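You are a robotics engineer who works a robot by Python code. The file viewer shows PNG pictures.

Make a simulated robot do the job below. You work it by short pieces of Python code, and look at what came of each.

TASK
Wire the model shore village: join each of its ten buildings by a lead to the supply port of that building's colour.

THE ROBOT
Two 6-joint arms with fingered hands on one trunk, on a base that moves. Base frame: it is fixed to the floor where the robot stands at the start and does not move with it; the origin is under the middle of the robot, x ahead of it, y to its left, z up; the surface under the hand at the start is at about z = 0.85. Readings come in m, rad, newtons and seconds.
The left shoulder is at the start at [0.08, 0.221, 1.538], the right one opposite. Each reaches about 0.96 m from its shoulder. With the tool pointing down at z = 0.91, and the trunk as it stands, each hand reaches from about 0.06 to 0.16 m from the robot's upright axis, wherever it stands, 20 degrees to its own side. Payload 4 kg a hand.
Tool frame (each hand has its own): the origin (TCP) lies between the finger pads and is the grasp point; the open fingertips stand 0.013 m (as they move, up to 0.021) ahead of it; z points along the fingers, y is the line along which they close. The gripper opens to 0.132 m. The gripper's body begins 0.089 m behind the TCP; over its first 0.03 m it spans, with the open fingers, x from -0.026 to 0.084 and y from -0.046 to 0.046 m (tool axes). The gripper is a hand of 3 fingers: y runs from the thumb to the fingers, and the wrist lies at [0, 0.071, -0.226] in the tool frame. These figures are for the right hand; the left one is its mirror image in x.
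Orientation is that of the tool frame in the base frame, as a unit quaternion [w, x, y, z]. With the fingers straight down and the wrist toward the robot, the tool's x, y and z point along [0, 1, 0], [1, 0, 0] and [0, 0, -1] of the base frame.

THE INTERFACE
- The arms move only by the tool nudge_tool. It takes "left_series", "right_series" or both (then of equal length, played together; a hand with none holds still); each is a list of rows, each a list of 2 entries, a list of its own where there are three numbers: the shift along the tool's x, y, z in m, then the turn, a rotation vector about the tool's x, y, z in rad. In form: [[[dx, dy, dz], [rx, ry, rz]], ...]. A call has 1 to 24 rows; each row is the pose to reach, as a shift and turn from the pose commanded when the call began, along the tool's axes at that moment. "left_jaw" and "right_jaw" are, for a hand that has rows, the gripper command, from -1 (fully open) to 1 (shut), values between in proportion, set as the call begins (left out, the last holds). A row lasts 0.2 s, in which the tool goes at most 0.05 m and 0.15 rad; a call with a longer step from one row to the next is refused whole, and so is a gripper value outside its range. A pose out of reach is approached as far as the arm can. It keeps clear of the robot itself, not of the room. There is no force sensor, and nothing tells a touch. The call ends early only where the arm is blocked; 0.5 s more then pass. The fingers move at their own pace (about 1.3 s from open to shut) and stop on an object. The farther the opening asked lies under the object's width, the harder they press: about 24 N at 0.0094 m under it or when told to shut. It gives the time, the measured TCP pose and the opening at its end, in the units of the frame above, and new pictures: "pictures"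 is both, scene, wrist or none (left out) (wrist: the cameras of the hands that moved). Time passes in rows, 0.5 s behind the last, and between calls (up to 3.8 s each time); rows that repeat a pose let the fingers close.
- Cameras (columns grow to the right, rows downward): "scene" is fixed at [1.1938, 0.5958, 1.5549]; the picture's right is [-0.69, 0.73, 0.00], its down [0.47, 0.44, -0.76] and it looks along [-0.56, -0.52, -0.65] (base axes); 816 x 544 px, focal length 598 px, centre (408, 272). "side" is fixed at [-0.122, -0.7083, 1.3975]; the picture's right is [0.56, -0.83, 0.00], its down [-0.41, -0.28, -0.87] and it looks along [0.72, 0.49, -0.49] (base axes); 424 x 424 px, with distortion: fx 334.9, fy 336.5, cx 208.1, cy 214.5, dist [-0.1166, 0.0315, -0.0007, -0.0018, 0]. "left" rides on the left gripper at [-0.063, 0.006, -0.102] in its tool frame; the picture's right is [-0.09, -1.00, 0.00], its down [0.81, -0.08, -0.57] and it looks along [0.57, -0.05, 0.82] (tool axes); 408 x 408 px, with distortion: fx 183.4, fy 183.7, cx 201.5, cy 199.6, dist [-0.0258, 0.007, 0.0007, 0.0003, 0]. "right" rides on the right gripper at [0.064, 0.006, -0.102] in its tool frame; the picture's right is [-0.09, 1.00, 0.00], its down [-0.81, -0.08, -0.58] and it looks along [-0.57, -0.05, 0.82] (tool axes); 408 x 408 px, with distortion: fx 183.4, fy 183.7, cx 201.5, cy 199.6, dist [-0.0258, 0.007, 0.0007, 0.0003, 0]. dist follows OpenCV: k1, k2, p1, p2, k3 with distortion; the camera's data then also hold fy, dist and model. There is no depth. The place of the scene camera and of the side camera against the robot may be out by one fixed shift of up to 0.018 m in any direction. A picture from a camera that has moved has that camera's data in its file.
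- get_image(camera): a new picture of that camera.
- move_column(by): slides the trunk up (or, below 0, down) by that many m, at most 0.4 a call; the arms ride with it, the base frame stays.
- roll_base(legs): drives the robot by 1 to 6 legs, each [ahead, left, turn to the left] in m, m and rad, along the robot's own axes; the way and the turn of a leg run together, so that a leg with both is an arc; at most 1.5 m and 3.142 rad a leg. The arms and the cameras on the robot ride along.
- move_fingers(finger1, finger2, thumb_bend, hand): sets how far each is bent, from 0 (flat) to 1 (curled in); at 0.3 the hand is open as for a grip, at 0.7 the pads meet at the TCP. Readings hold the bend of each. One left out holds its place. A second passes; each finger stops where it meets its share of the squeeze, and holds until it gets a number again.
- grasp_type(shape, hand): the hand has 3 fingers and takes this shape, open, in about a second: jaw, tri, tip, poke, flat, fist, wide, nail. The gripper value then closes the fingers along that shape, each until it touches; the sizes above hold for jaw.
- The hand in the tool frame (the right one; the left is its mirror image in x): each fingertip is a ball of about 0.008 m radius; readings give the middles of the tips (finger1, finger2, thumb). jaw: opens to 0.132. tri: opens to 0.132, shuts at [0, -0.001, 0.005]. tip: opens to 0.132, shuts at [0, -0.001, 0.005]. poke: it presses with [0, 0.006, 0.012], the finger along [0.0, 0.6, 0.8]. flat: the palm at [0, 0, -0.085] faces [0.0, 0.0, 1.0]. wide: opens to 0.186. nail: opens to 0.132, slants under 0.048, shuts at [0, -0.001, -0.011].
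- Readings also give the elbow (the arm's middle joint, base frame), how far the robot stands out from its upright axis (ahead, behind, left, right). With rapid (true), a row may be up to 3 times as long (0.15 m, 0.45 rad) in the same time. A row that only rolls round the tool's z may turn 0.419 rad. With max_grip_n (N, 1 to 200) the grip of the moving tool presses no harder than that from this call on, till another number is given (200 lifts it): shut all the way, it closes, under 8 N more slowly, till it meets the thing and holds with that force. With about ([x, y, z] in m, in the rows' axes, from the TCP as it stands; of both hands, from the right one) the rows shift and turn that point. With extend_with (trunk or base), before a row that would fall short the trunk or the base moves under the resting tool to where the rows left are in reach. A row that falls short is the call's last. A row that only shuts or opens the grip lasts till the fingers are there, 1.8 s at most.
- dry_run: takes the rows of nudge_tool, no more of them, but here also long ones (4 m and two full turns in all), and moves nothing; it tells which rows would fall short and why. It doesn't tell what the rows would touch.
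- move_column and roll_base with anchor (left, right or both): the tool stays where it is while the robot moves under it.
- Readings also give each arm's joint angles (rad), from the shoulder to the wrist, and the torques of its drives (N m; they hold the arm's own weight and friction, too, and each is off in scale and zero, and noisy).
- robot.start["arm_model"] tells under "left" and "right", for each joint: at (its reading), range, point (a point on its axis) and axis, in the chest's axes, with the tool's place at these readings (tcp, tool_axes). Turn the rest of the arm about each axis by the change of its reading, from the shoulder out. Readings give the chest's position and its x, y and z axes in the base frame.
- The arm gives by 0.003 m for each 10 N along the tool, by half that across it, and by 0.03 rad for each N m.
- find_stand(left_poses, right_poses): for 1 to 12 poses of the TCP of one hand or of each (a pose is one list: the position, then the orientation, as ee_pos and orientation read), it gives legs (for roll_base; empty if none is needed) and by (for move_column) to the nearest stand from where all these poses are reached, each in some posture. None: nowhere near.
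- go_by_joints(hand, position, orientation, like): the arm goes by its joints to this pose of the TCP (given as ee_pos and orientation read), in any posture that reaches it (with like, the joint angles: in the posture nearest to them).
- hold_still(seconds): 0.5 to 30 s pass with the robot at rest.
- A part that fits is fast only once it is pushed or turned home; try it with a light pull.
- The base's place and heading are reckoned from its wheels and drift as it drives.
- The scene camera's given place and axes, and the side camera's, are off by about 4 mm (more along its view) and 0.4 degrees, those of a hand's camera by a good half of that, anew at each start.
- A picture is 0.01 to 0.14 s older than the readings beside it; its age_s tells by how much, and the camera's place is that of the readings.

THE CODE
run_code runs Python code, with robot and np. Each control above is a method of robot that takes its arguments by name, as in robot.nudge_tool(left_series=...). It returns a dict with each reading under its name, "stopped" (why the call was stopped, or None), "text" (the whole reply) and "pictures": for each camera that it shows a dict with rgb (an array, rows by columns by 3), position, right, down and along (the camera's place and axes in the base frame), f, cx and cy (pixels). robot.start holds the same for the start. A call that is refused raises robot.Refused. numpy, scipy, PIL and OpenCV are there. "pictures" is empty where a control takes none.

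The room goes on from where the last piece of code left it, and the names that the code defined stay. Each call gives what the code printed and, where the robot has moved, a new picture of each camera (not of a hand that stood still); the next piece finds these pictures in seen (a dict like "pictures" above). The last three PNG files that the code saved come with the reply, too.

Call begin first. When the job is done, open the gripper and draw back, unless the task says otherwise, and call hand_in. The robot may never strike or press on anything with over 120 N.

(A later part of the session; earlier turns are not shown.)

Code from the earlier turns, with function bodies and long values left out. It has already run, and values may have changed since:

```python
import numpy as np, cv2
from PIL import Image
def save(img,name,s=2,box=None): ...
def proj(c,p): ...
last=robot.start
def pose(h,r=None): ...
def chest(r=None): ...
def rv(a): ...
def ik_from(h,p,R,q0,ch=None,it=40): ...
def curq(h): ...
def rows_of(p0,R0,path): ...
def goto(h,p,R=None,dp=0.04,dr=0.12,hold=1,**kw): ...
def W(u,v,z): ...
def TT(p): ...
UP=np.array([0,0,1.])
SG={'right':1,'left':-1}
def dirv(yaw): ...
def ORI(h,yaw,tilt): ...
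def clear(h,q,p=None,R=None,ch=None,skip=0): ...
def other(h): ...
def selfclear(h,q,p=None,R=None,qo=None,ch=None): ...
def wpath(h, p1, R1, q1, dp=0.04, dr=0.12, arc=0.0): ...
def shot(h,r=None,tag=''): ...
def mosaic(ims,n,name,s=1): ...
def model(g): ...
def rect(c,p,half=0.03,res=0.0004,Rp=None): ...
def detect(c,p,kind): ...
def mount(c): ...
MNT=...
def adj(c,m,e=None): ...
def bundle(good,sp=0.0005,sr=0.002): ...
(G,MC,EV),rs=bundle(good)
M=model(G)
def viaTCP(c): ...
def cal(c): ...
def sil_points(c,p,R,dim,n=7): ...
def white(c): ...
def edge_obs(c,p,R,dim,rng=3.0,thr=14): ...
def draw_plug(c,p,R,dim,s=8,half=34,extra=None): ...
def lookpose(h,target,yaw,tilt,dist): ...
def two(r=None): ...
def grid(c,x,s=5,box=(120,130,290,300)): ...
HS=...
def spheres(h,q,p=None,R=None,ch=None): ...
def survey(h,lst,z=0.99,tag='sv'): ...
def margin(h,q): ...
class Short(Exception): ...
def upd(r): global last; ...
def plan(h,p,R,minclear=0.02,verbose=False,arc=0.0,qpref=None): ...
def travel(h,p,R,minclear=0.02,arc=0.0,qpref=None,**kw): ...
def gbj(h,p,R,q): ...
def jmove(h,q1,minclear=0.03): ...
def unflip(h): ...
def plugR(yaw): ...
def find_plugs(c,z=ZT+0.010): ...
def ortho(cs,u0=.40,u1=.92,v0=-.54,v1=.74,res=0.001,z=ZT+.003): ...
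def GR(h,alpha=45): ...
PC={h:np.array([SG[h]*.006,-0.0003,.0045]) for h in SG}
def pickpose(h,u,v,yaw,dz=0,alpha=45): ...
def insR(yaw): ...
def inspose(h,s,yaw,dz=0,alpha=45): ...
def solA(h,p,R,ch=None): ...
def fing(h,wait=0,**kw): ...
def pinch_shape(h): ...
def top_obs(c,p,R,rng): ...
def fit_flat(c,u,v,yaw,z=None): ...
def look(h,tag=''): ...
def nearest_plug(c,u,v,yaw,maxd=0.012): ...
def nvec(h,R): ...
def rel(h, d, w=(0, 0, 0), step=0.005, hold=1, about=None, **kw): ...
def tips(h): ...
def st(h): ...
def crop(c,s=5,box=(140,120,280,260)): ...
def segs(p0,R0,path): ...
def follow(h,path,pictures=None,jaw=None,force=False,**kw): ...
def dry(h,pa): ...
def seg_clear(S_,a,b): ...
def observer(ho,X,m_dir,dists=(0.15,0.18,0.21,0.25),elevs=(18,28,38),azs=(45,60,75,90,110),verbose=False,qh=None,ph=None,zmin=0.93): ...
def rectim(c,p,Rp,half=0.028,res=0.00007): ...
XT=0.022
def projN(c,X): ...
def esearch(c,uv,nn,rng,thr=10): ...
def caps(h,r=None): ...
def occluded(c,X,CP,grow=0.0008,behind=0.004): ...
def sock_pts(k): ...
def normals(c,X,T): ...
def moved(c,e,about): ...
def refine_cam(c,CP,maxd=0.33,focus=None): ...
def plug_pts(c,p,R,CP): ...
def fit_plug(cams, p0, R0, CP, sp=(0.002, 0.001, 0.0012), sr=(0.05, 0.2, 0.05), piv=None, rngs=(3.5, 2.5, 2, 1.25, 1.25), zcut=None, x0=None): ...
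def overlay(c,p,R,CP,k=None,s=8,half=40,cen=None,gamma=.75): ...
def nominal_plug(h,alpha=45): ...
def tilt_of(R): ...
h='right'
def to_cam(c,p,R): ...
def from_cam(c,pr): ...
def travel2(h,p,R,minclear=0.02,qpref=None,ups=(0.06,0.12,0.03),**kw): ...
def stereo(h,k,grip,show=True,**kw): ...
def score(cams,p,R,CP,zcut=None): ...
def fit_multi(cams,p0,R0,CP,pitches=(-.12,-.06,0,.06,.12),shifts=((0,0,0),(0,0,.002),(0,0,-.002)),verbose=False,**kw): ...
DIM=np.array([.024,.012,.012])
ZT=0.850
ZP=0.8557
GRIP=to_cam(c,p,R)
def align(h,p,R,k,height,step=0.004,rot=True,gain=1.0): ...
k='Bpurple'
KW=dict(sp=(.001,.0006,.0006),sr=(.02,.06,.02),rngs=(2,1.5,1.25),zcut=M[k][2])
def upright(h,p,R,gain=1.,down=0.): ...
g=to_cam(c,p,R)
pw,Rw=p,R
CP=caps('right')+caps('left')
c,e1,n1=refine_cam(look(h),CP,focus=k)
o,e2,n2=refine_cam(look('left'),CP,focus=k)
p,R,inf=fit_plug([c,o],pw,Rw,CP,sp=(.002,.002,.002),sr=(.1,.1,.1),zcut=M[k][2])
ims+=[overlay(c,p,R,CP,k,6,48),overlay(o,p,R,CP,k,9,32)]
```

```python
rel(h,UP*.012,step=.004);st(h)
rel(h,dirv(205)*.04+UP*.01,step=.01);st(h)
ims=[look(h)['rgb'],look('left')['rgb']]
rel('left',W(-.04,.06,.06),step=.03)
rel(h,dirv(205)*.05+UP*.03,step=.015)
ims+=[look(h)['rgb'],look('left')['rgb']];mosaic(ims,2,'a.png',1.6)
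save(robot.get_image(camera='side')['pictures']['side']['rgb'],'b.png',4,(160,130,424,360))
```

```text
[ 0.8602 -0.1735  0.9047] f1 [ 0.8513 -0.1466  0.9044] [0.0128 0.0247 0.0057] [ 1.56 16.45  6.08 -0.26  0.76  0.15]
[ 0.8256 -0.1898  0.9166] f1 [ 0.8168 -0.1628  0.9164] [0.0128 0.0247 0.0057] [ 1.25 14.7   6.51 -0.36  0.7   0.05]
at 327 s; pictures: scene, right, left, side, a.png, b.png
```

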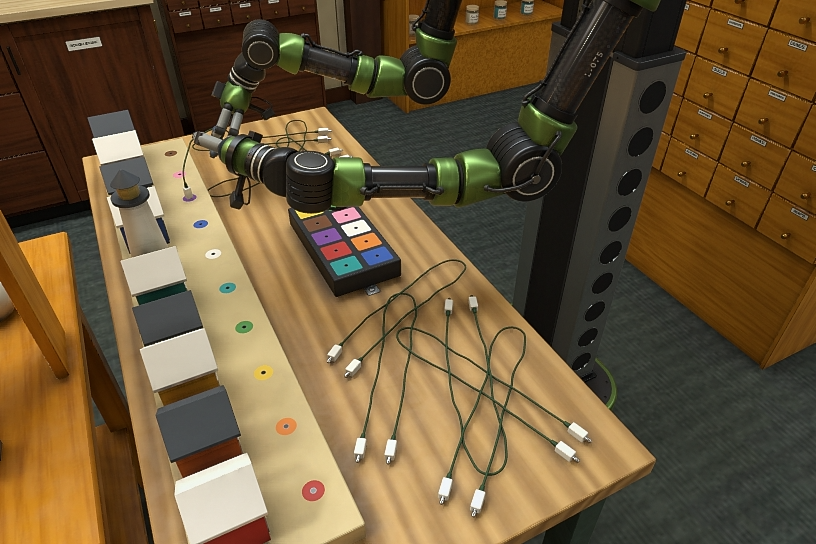

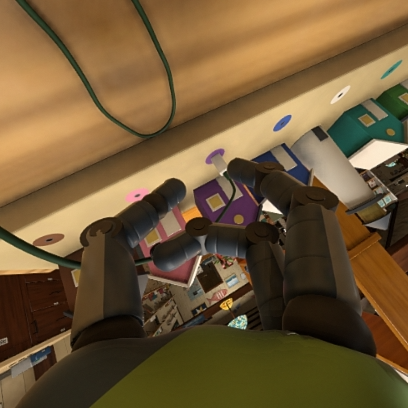

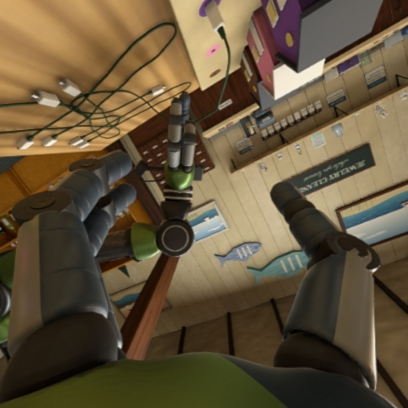

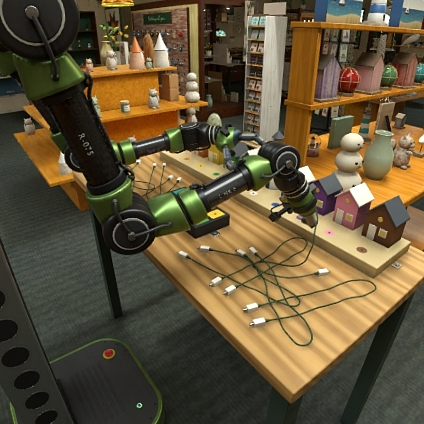

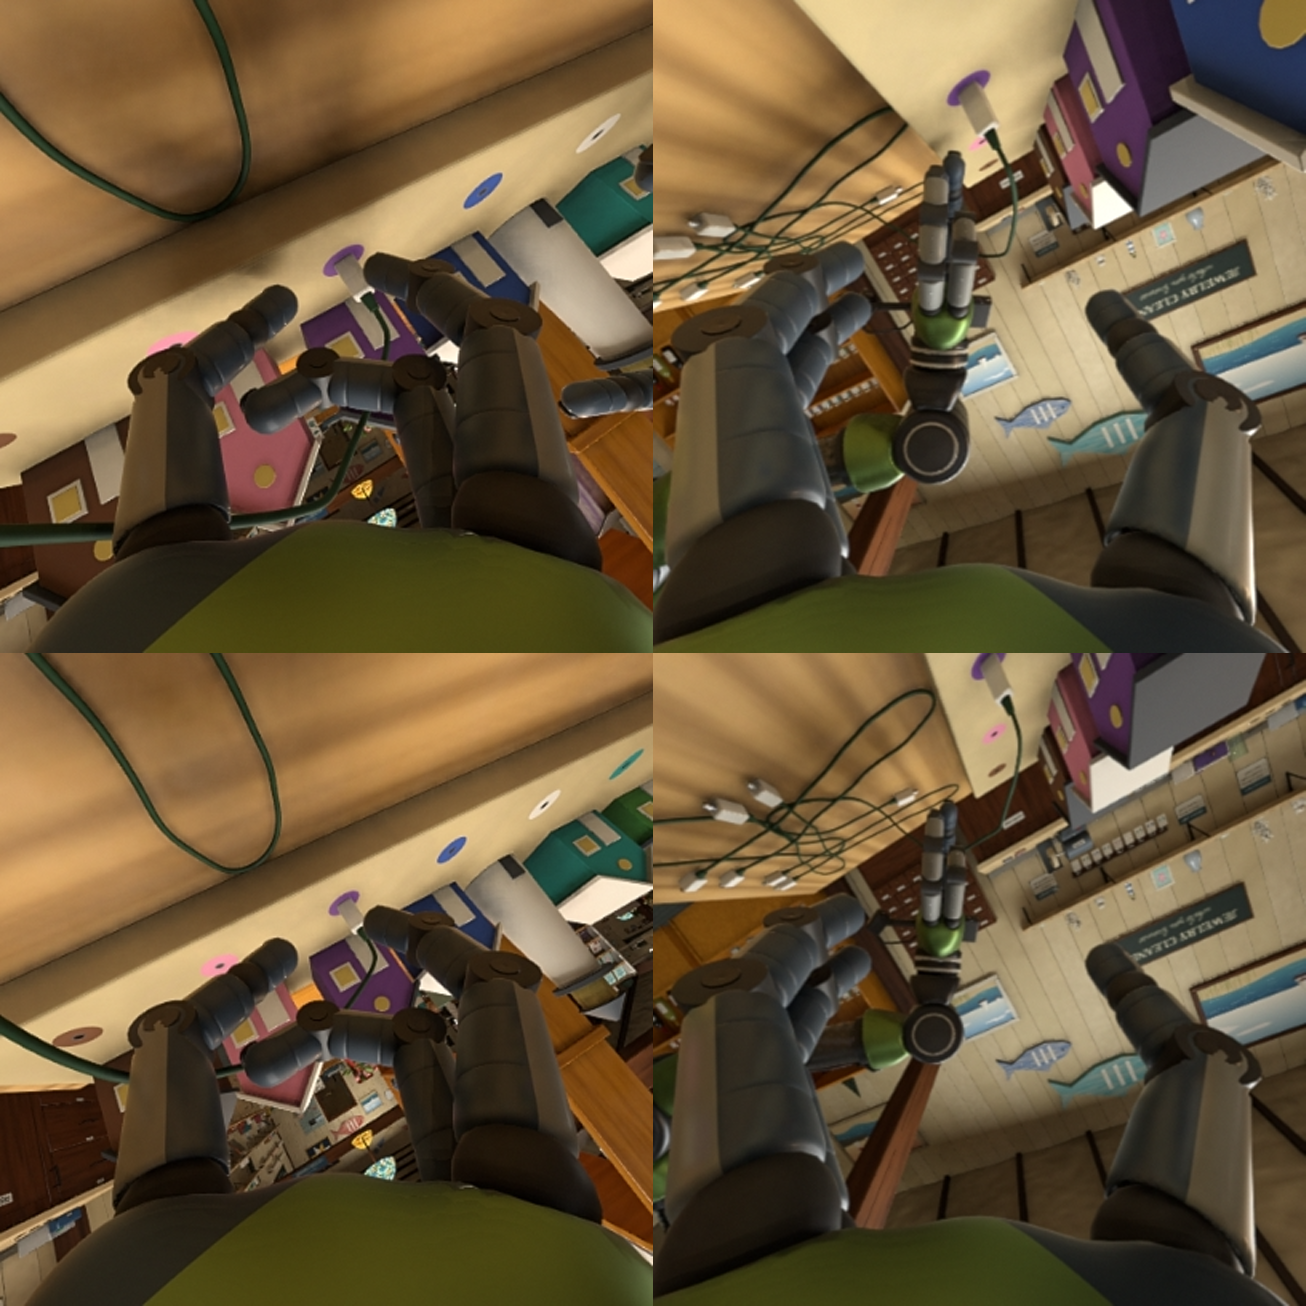

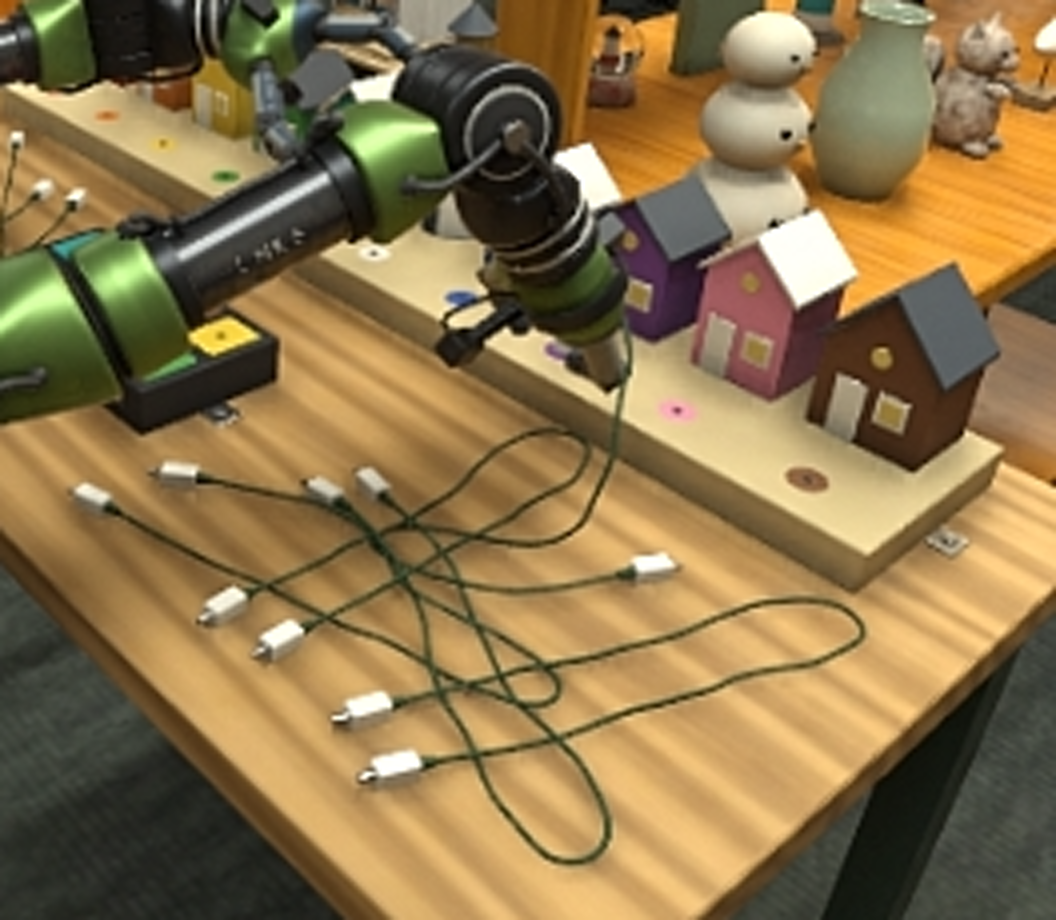

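```python
rel(h,dirv(195)*.07+UP*.01,step=.015)
i1=look(h)['rgb']
def park(h):
    s=-SG[h];p=W(.64,.1+s*.35,1.08);R=ORI(h,20*s,40);return travel2(h,p,R,qpref=solA(h,p,R))
rel('left',W(-.03,.08,.05),step=.03)
park('left')
rel(h,UP*.08,step=.02)
i2=look(h)['rgb'];mosaic([i1,i2],2,'a.png',1.5)
```

```text
at 335 s; pictures: scene, right, left, side, a.png
```

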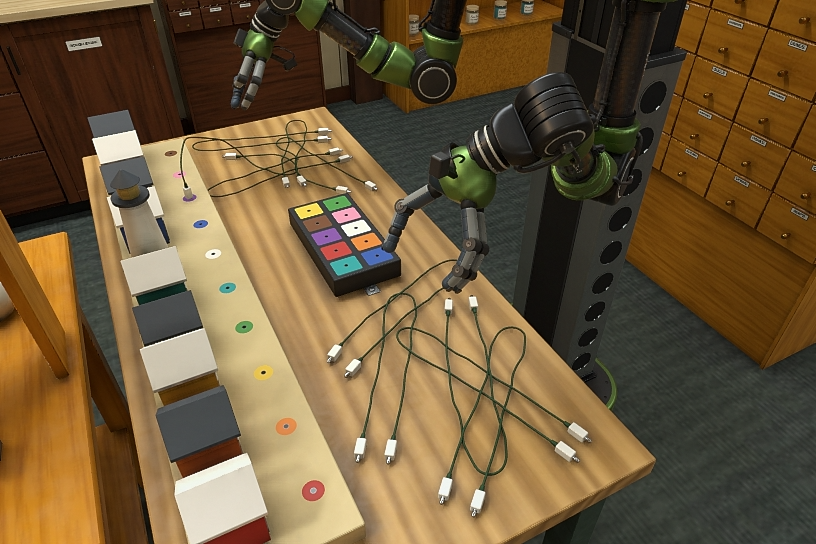

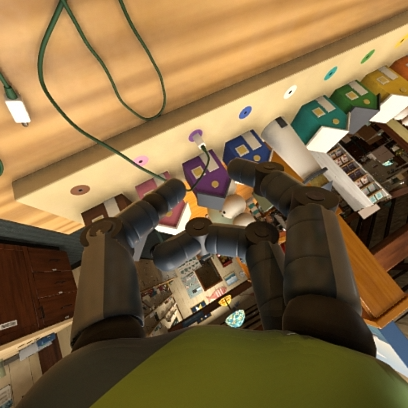

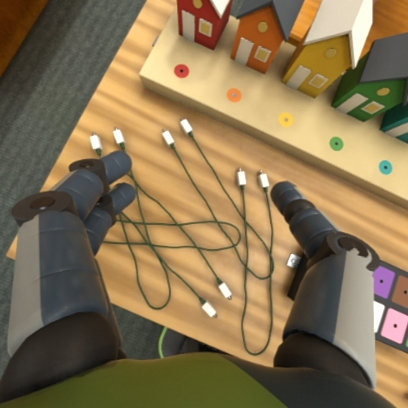

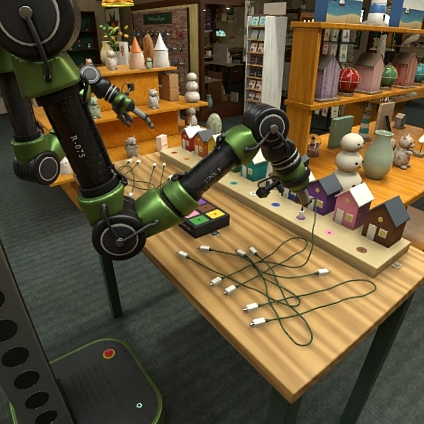

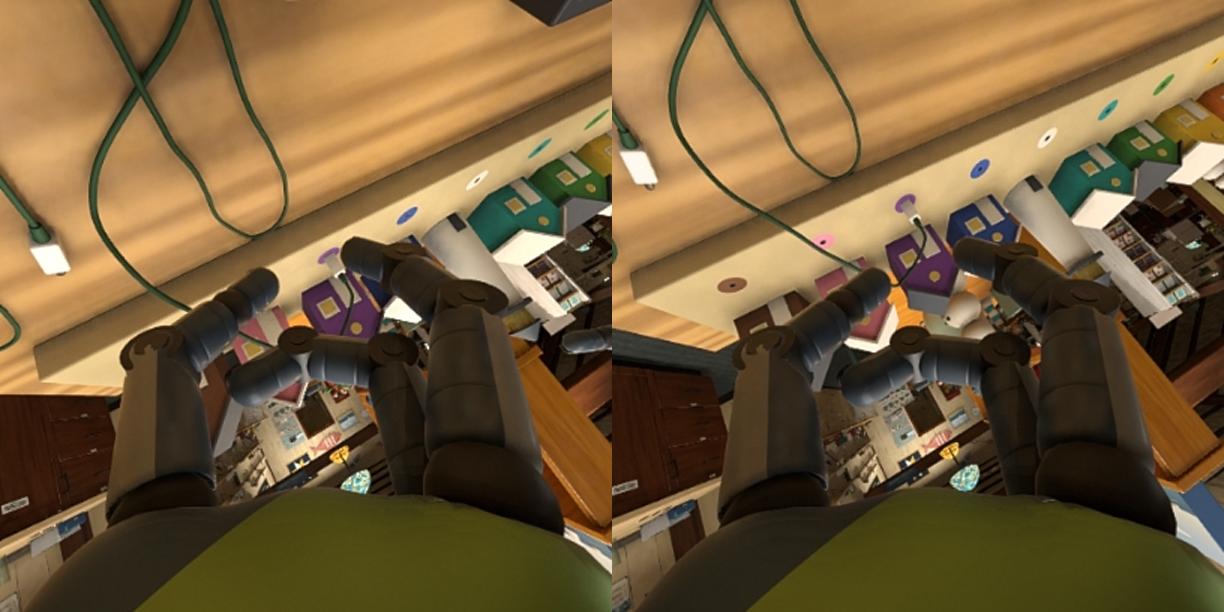

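```python
rel(h,UP*.04,step=.02)
park('right')
upd(robot.grasp_type(shape='wide',hand='right'))
p,R=lookpose(h,W(.64,-.24,ZT),-20,35,.22);travel2(h,p,R)
c=look(h);print(np.array(sorted(find_plugs(c,ZT+.012),key=lambda a:a[1])))
save(c['rgb'],'a.png',4,(50,50,360,340))
```

```text
[[   0.7324   -0.3466  -25.1328]
 [   0.5058   -0.2564 -179.0034]
 [   0.6516   -0.1751   81.8439]
 [   0.6192   -0.1633   93.9348]]
at 346 s; pictures: scene, right, side, a.png
```

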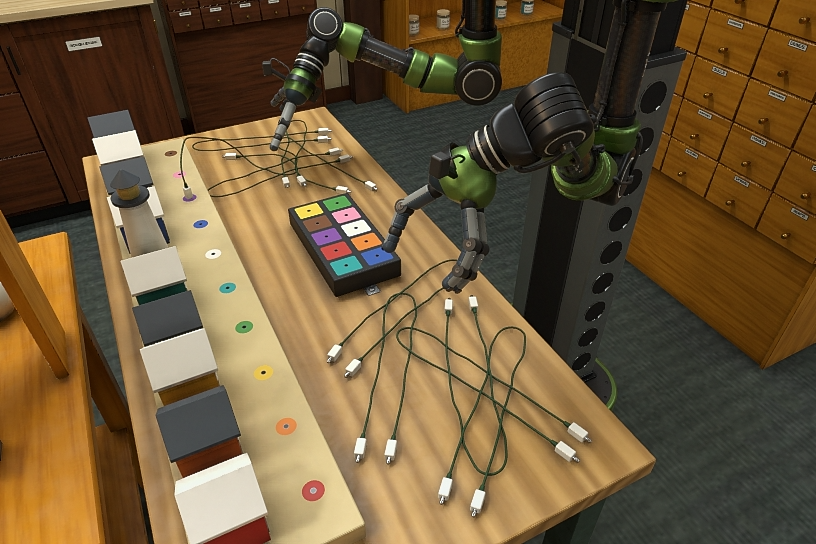

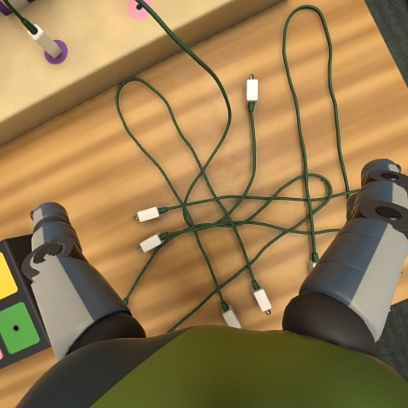

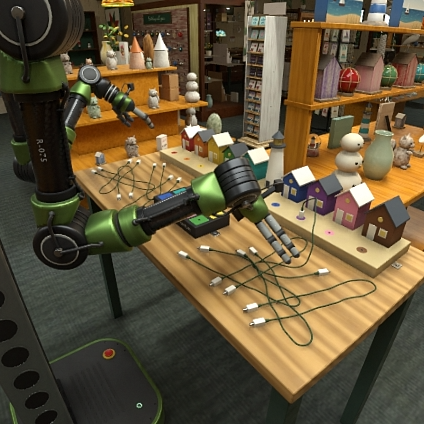

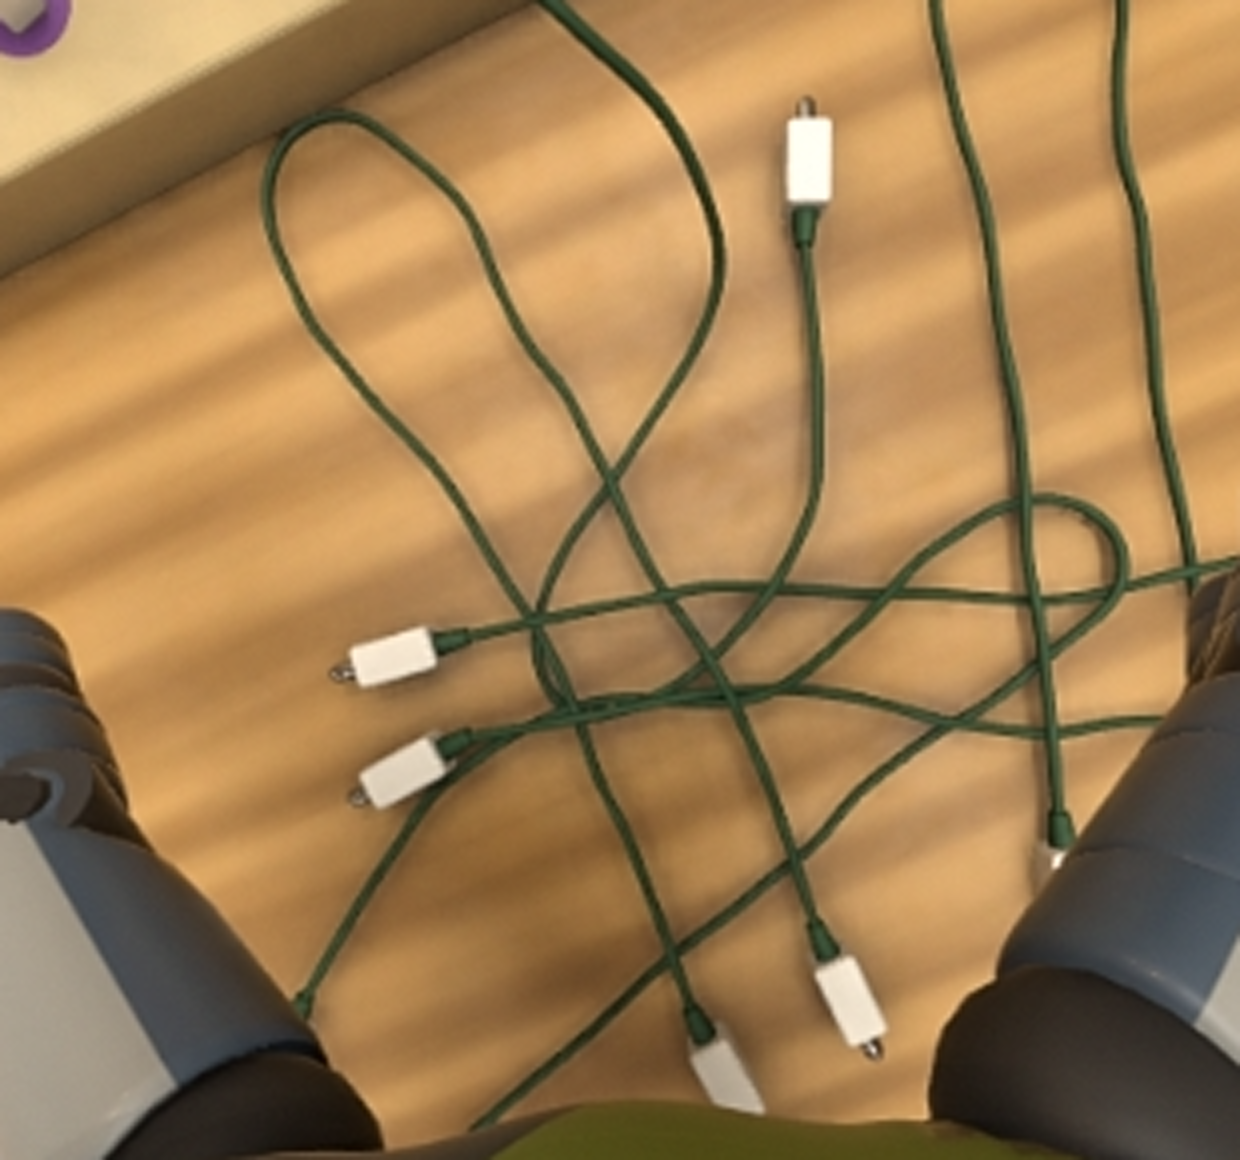

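```python
ZF=0.8588
def pickpose(h,u,v,yaw,dz=0,alpha=45,back=0.003,lat=0.0):
    R=plugR(yaw)@GR(h,alpha).T;n=nvec(h,R);n[2]=0
    return W(u,v,ZF+dz)-dirv(yaw)*back-R@PC[h]+n*lat,R
def pinch_shape(h,thumb=0.61):
    if last[h+'_bend'][1]<0.9:
        upd(robot.grasp_type(shape='jaw',hand=h));fing(h,finger1=0.55,thumb_bend=0.5,finger2=1.0,wait=1.5)
    fing(h,finger1=0.68,thumb_bend=thumb,finger2=1.0,wait=.5)
def hover(h,pl,alpha=45,dz=0.04,minclear=0.015,thumb=0.61):
    pinch_shape(h,thumb);p,R=pickpose(h,*pl,dz=dz,alpha=alpha,lat=.003);travel2(h,p,R,minclear=minclear,qpref=solA(h,p,R))
    c=look(h);pl,n,e=fit_flat(c,*nearest_plug(c,*pl,maxd=0.02));print('hover fit',pl,n,round(e,2))
    p,R=pickpose(h,*pl,dz=0.014,alpha=alpha,lat=.003);goto(h,p,R,dp=0.012)
    c=look(h);pl,n,e=fit_flat(c,*pl);print('near fit',pl,n,round(e,2))
    return pl,n,e,draw_plug(c,W(pl[0],pl[1],ZP),plugR(pl[2]),DIM,4,70)
def grab(h,pl,alpha=45,lift=0.03,back=0.003):
    p,R=pickpose(h,*pl,dz=0.003,alpha=alpha,lat=.003,back=back);goto(h,p,R,dp=0.006)
    c=look(h);pl2,n,e=fit_flat(c,*pl)
    if n>25 and e<.3 and np.hypot(*(pl2-pl)[:2])<.004: pl=pl2
    else: print('fit doubt',pl2,n,e)
    tp,tR=pose(h);tpc=c['position']-(adj(viaTCP(c),MC[h])['position']-tp)
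    p,R=pickpose(h,*pl,dz=-0.0003,alpha=alpha,lat=.0003,back=back);rel(h,p-tpc,step=.002)
    fing(h,thumb_bend=0.665);r=fing(h,finger1=0.78,thumb_bend=0.78,wait=.5)
    rel(h,UP*lift,step=.008);print('grip',last[h+'_fingertips'][0],last[h+'_fingertips'][2],last[h+'_grip_width'])
    return pl
def inhand(h,alpha=45,grip=None,show=None,k=None):
    c=look(h);CP=caps(h)
    if k: c,e,n=refine_cam(c,caps('right')+caps('left'),focus=k)
    if grip is None:
        p0,R0=nominal_plug(h,alpha);s=SG[h]
        p,R,inf=fit_multi([c],p0+R0[:,0]*.003,R0,CP,pitches=(-.1,0,.1),shifts=((0,0,0),(0,-.0015*s,0),(-.002,0,0),(.002,0,0)),sp=(.003,.002,.0008),piv=np.array([-.003,0,.0025]))
    else:
        p0,R0=from_cam(c,grip);p,R,inf=fit_multi([c],p0,R0,CP,pitches=(-.1,0,.1),shifts=((0,0,0),),sp=(.001,.001,.0005),sr=(.04,.15,.04),piv=np.array([-.003,0,.0025]))
    print('inhand',inf['x'],'score %.2f'%inf['score'],inf['n'],'tilt',tilt_of(R))
    return c,p,R,inf
pl,n,e,im=hover(h,(0.7324,-0.3466,-25))
if n>25 and e<.3:
    grab(h,pl);c,p,R,inf=inhand(h);GRIP=to_cam(c,p,R);mosaic([im,overlay(c,p,R,caps(h),None,7,40,cen=p)],2,'a.png')
else: mosaic([im],1,'a.png')
```

```text
hover fit [  0.7326  -0.3469 -24.9558] 32 0.13
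near fit [  0.7327  -0.3468 -24.7913] 38 0.18
grip [0.0131, 0.0117, 0.0059] [0.0, -0.0096, 0.0042] 0.0098
inhand [-0.0016 -0.0008 -0.0007 -0.0194  0.0906  0.1066] score 0.69 [79] tilt [ 54.943  -15.2212]
at 361 s; pictures: scene, right, side, a.png
```

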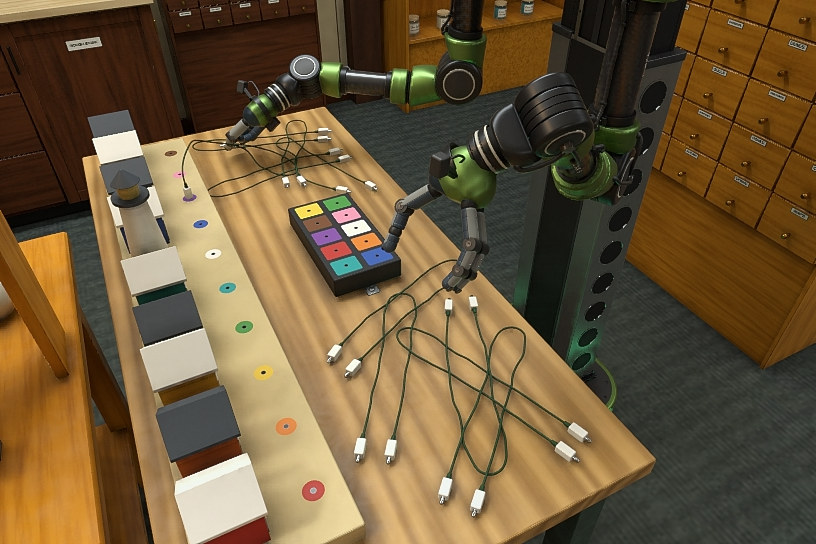

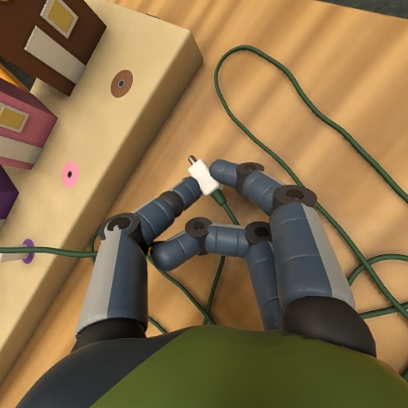

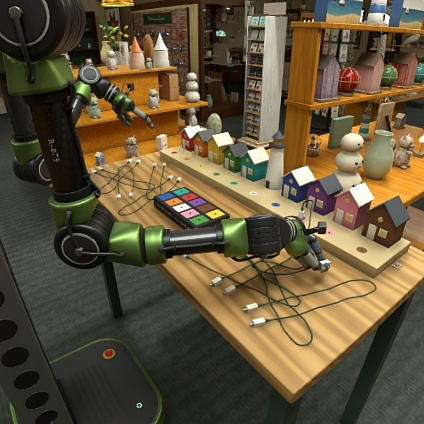

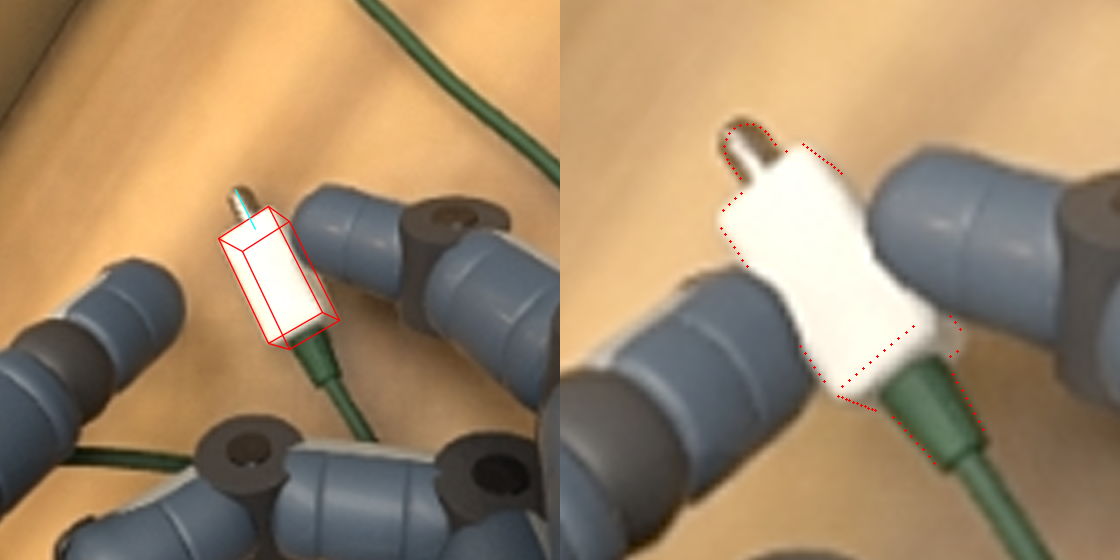

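```python
goto(h,W(.73,-.39,1.0),dp=0.02)
i1=robot.get_image(camera='side')['pictures']['side']['rgb'][100:380,150:424]
goto(h,W(.72,-.39,1.13),dp=0.02)
i2=robot.get_image(camera='side')['pictures']['side']['rgb'][100:380,150:424]
mosaic([i1,i2],2,'a.png',3)
c,p,R,inf=inhand(h,grip=GRIP)
```

```text
inhand [-0.0008  0.     -0.0006  0.0048 -0.1697 -0.0566] score 0.76 [99] tilt [ 54.213  -18.0831]
at 365 s; pictures: scene, right, side, a.png
```

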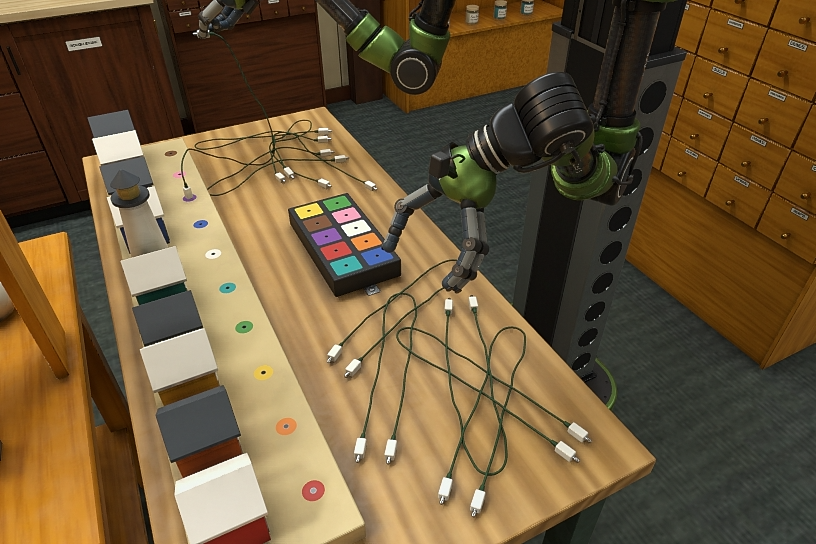

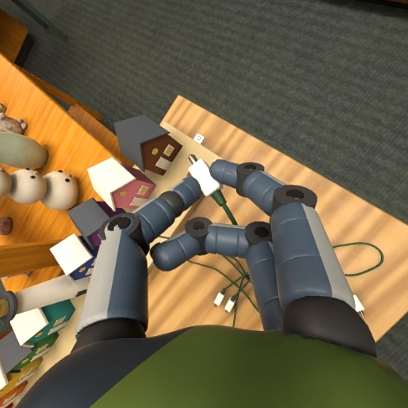

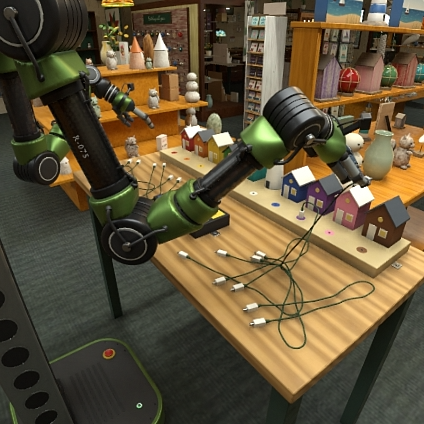

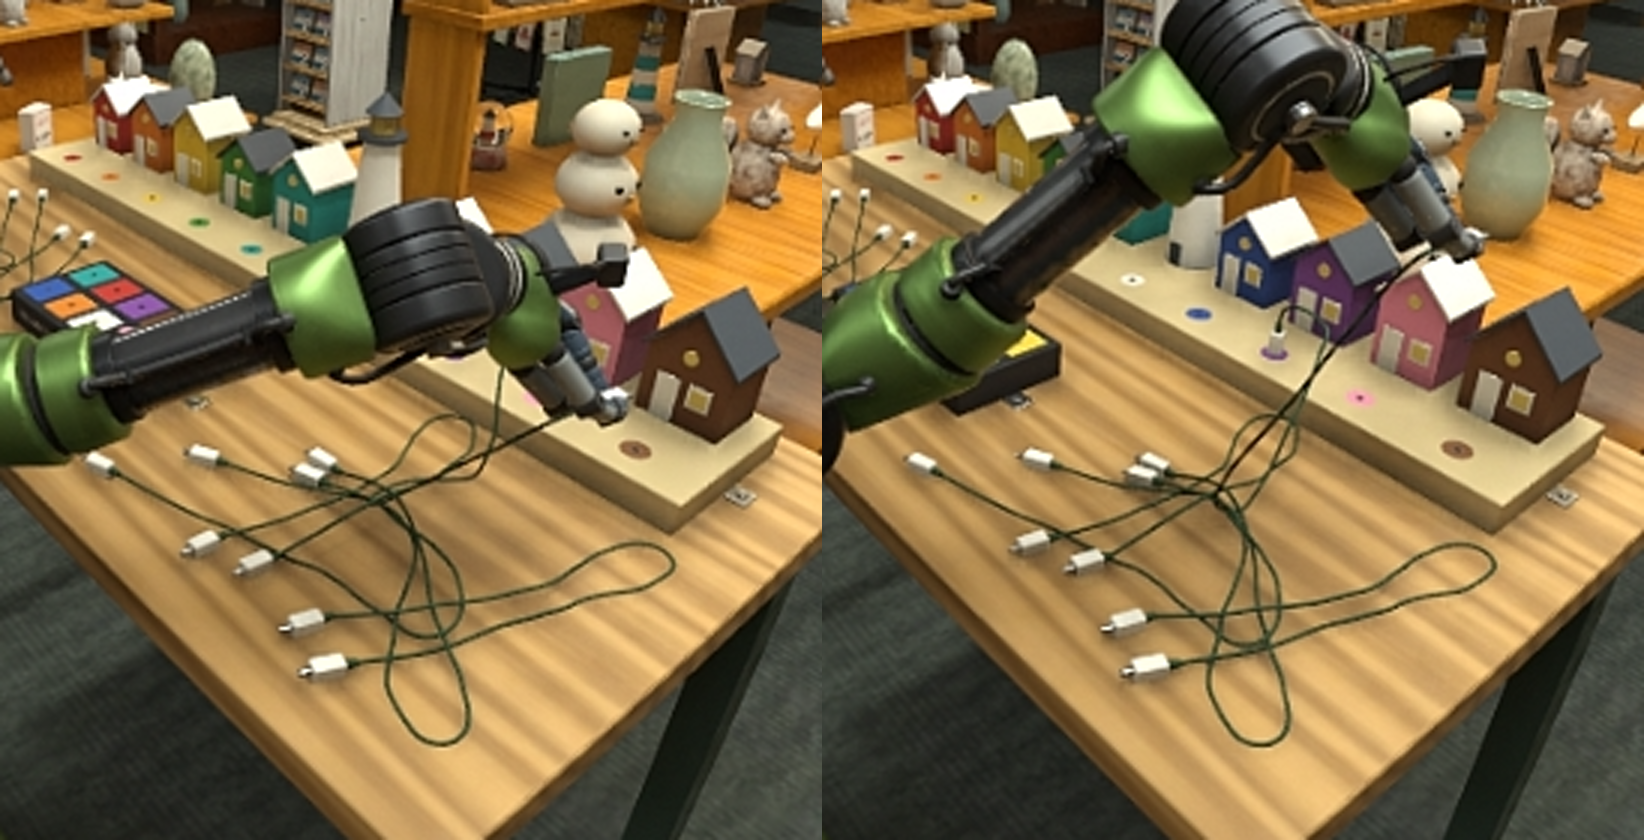

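```python
upd(robot.grasp_type(shape='jaw',hand='left'))
def viewposes(ho,X,dists=(0.2,0.24),elevs=(40,55,70),azs=range(0,360,30),upangs=(0,20),zmin=0.96,selfmin=0.04):
    hh=other(ho);t,Rm=MNT[ho];best=[];q0=curq(ho);c_,Rc_=chest();sh=c_+Rc_@np.array([.074,-.221*SG[ho],0]);Sh=spheres(hh,curq(hh),*pose(hh))
    for dist in dists:
      for el in elevs:
        for az in azs:
            v=dirv(az)*np.cos(np.radians(el))+UP*np.sin(np.radians(el));cam=X+v*dist
            if seg_clear(Sh[3:],cam,X).min()<0.01: continue
            for upang in upangs:
              for roll in range(0,360,30):
                zc=-v;dn=UP-zc*(UP@zc);dn/=np.linalg.norm(dn);dn=rv(zc*np.radians(roll))@dn;xc=np.cross(dn,zc)
                R=np.stack([xc,dn,zc],1)@rv([-np.radians(upang),0,0])@Rm.T;p=cam-R@t
                if np.linalg.norm(p+R@np.array([0,.071,-.226])-sh)>0.705: continue
                S_=HS.copy();S_[:,0]*=SG[ho];S_[:3,:3]=last[ho+'_fingertips'];S_[:,:3]=p+S_[:,:3]@R.T
                if (S_[:,2]-S_[:,3]).min()<zmin: continue
                q,err=ik_from(ho,p,R,q0,it=25)
                if err>1e-3 or q[5]>-0.25 or margin(ho,q)<.12: continue
                cl=clear(ho,q,p,R)[0];sc_=selfclear(ho,q,p,R)
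                if cl<0.03 or sc_<selfmin: continue
                best.append((dist/.2+0.12*np.abs(q-q0).max()-el/300,p,R,(dist,el,az,upang,roll,round(margin(ho,q),2),cl,sc_),q))
    best.sort(key=lambda a:a[0]);return best
def goview(ho,B,n=8):
    for b in B[:n]:
        try: travel2(ho,b[1],b[2],qpref=b[4]);print('view',b[3]);return b
        except RuntimeError as e: err=e
    raise RuntimeError('no view')
X=W(.64,-.27,.89);B=viewposes('left',X,dists=(.18,.22,.26),elevs=(30,45,60),azs=(60,90,120),upangs=(0,20,35),zmin=.93);print([b[3] for b in B[:3]])
goview('left',B);c=look('left');Image.fromarray(zoom(c,X,5,120)).save('a.png')
```

```text
[(0.18, 60, 60, 35, 30, 0.21, 0.0946, 0.109), (0.18, 45, 60, 35, 30, 0.42, 0.084, 0.139), (0.22, 60, 90, 20, 150, 0.45, 0.0807, 0.159)]
view (0.18, 60, 60, 35, 30, 0.21, 0.0946, 0.109)
Traceback (most recent call last):
  File "code49", line 29, in <module>
    goview('left',B);c=look('left');Image.fromarray(zoom(c,X,5,120)).save('a.png')
                                                    ^^^^
NameError: name 'zoom' is not defined
at 371 s; pictures: scene, left, side
```

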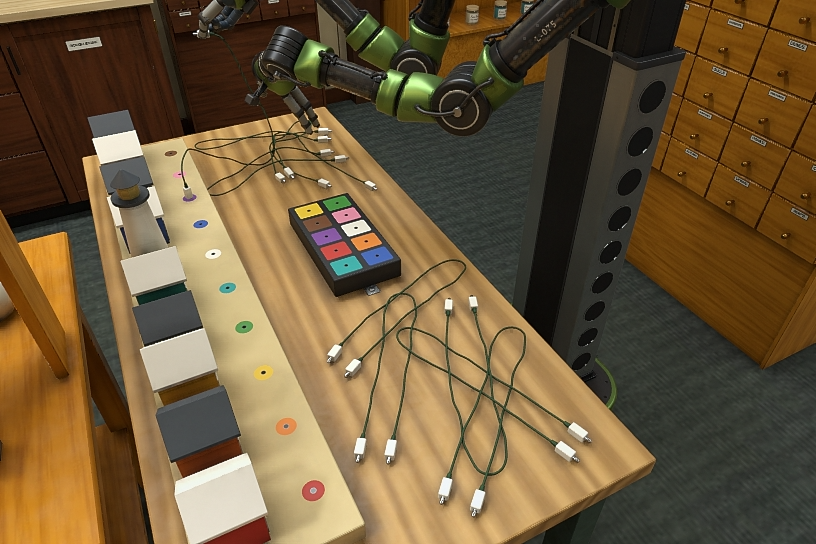

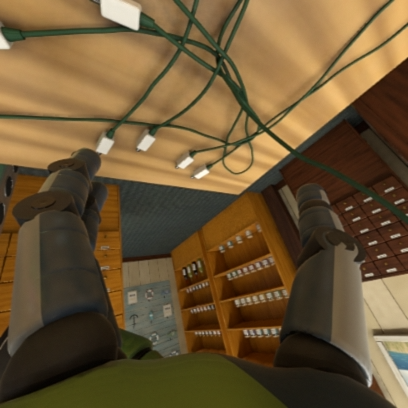

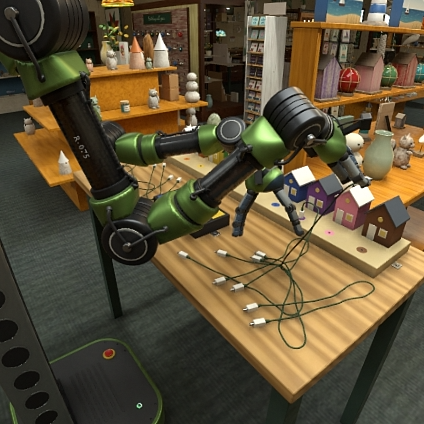

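```python
def zoom(c,X,s=8,half=45):
    uv=np.round(proj(c,X)).astype(int);Mx=np.array([[s,0,-(uv[0]-half)*s],[0,s,-(uv[1]-half)*s]],float)
    return cv2.warpAffine(c['rgb'],Mx,(2*half*s,2*half*s),flags=cv2.INTER_CUBIC)
c=look('left');rel('left',W(0,.04,.02),step=.02);c=look('left')
rel('left',np.zeros(3),w=c['right']*0.35,about=c['position'])
c=look('left');save(c['rgb'],'a.png',4,(40,0,400,250))
```

```text
at 374 s; pictures: scene, left, side, a.png
```

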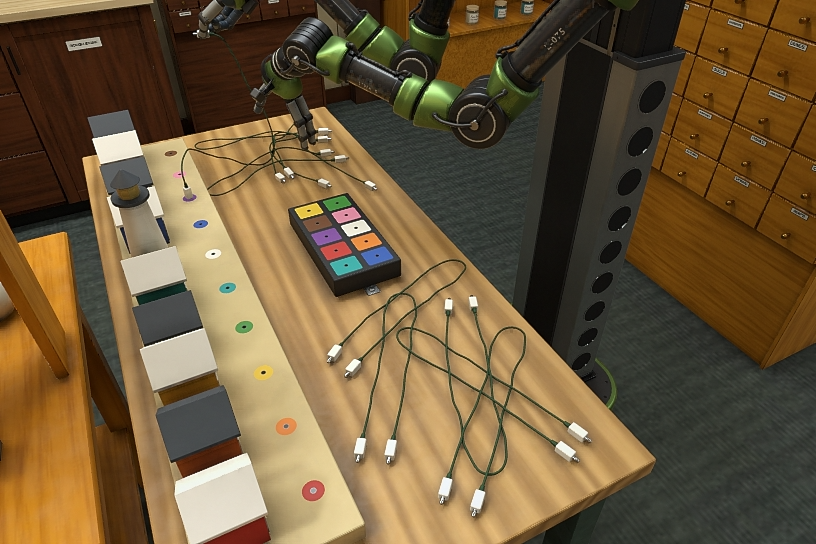

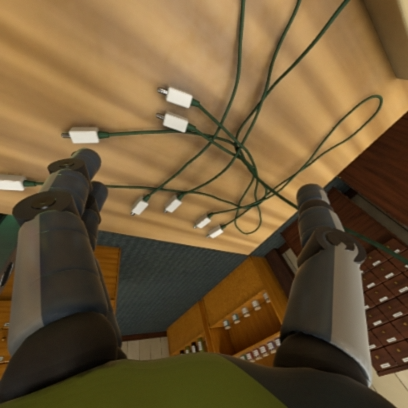

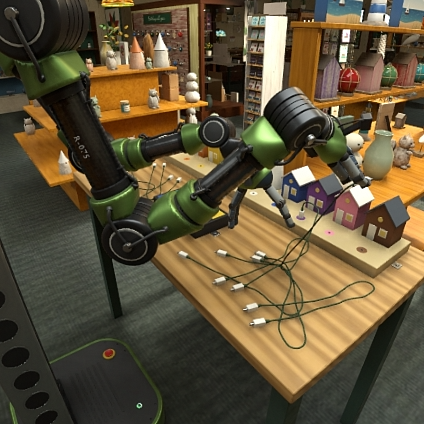

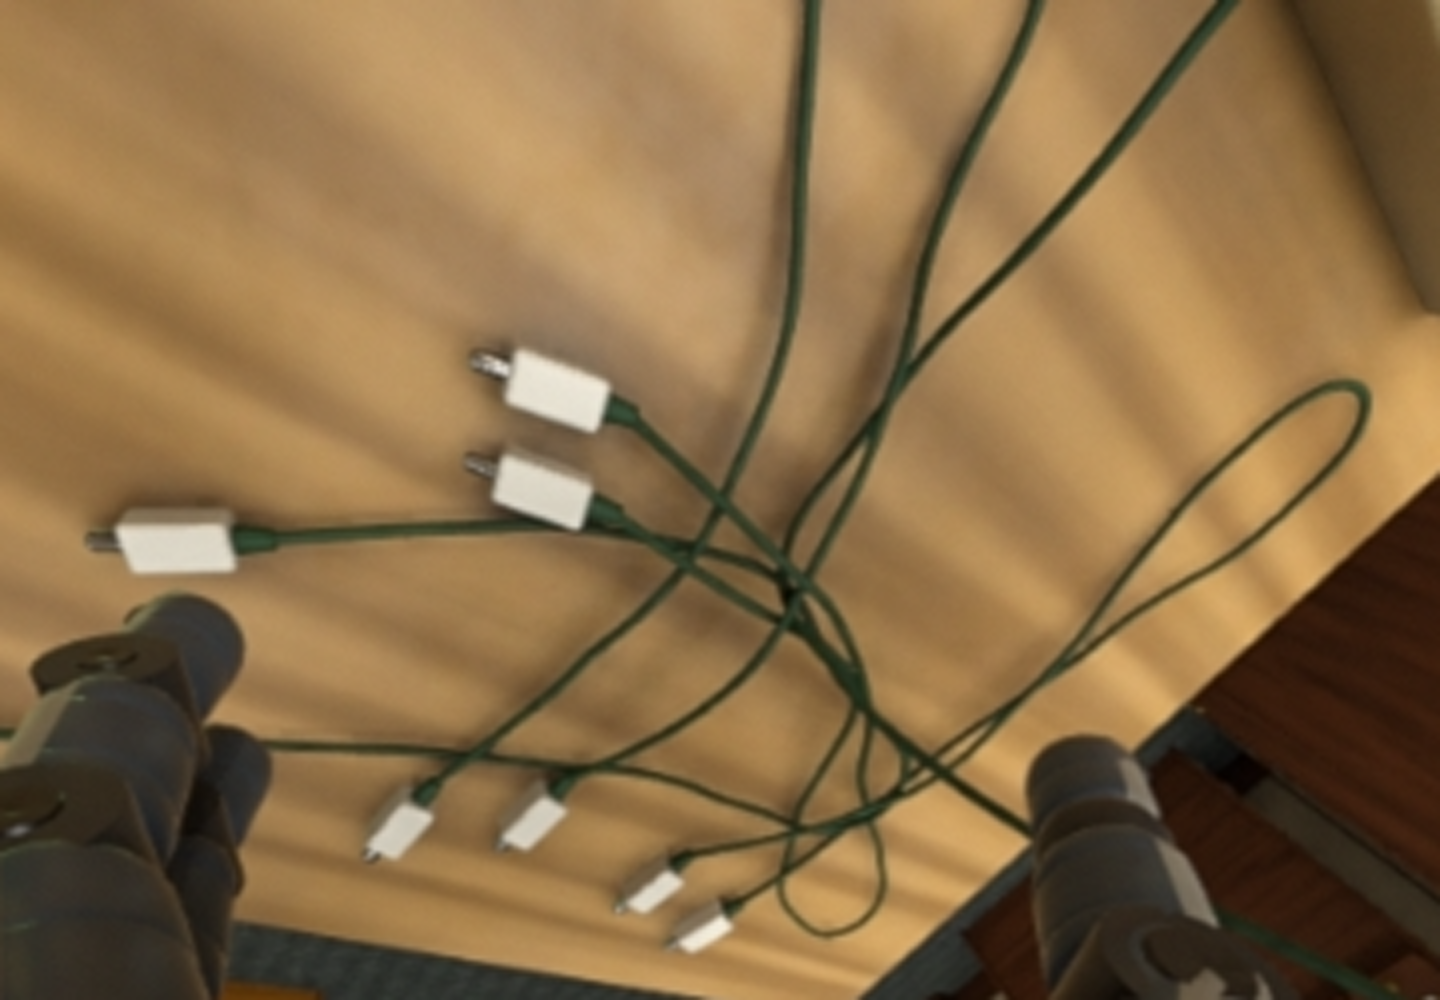

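```python
rel('left',W(0,.10,.05),step=.03);park('left')
def sidecrop(): return robot.get_image(camera='side')['pictures']['side']['rgb'][150:370,140:400]
def scenecrop(): return robot.get_image(camera='scene')['pictures']['scene']['rgb'][70:290,160:420]
ims=[]
for pt in((.70,-.2,1.15),(.70,-.06,1.12),(.70,.04,1.06)):
    goto(h,W(*pt),ORI(h,10,45),dp=0.02);ims.append(scenecrop());ims.append(sidecrop())
mosaic(ims[0::2]+ims[1::2],3,'a.png',2.2)
```

```text
Traceback (most recent call last):
  File "code51", line 7, in <module>
    goto(h,W(*pt),ORI(h,10,45),dp=0.02);ims.append(scenecrop());ims.append(sidecrop())
    ~~~~^^^^^^^^^^^^^^^^^^^^^^^^^^^^^^^
  File "code4", line 52, in goto
    return follow(h,interp(p0,R0,p,R,dp,dr)+[(p,R)]*hold,**kw)
  File "code32", line 12, in follow
    if c['margin']<0.02 or c['err']>2e-3 or c['jump']>0.8: raise RuntimeError('bad path %s'%c)
                                                           ^^^^^^^^^^^^^^^^^^^^^^^^^^^^^^^^^^^
RuntimeError: bad path {'margin': 0.015, 'jump': 0.066, 'err': 0.0, 'q': array([ 0.5021,  0.2492,  0.    ,  2.2234,  1.1678, -1.9923,  1.3971])}
at 380 s; pictures: scene, left, side
```

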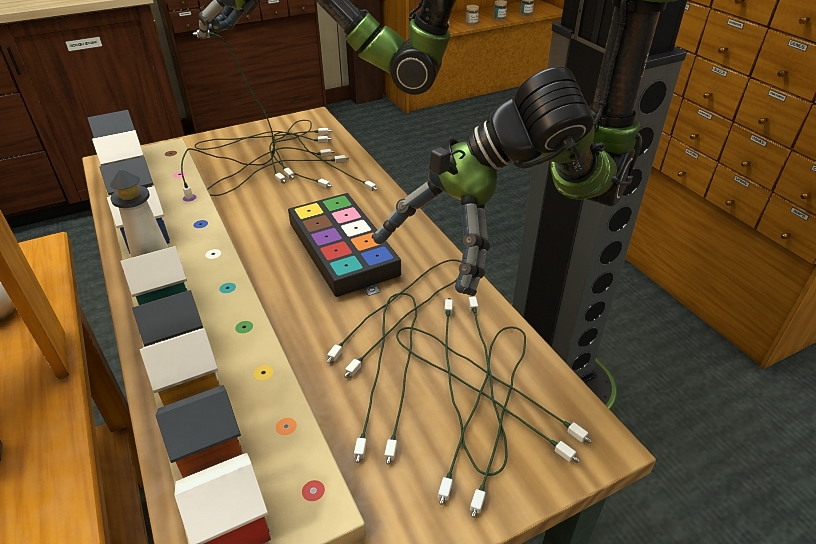

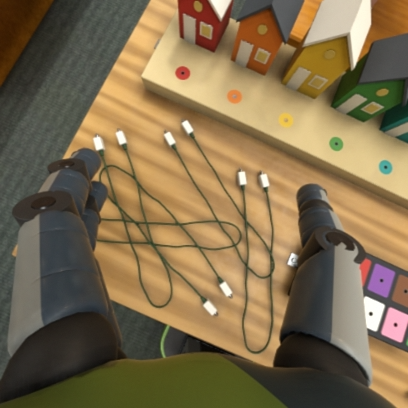

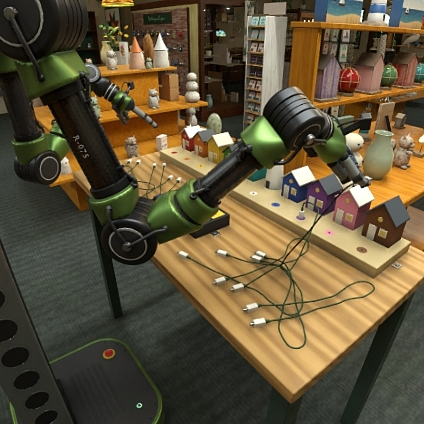

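```python
ims=[]
for pt in((.72,-.2,1.14),(.72,-.06,1.11),(.71,.04,1.05)):
    goto(h,W(*pt),dp=0.02);ims.append(scenecrop());ims.append(sidecrop())
mosaic(ims[0::2]+ims[1::2],3,'a.png',2.2)
```

```text
at 388 s; pictures: scene, right, side, a.png
```

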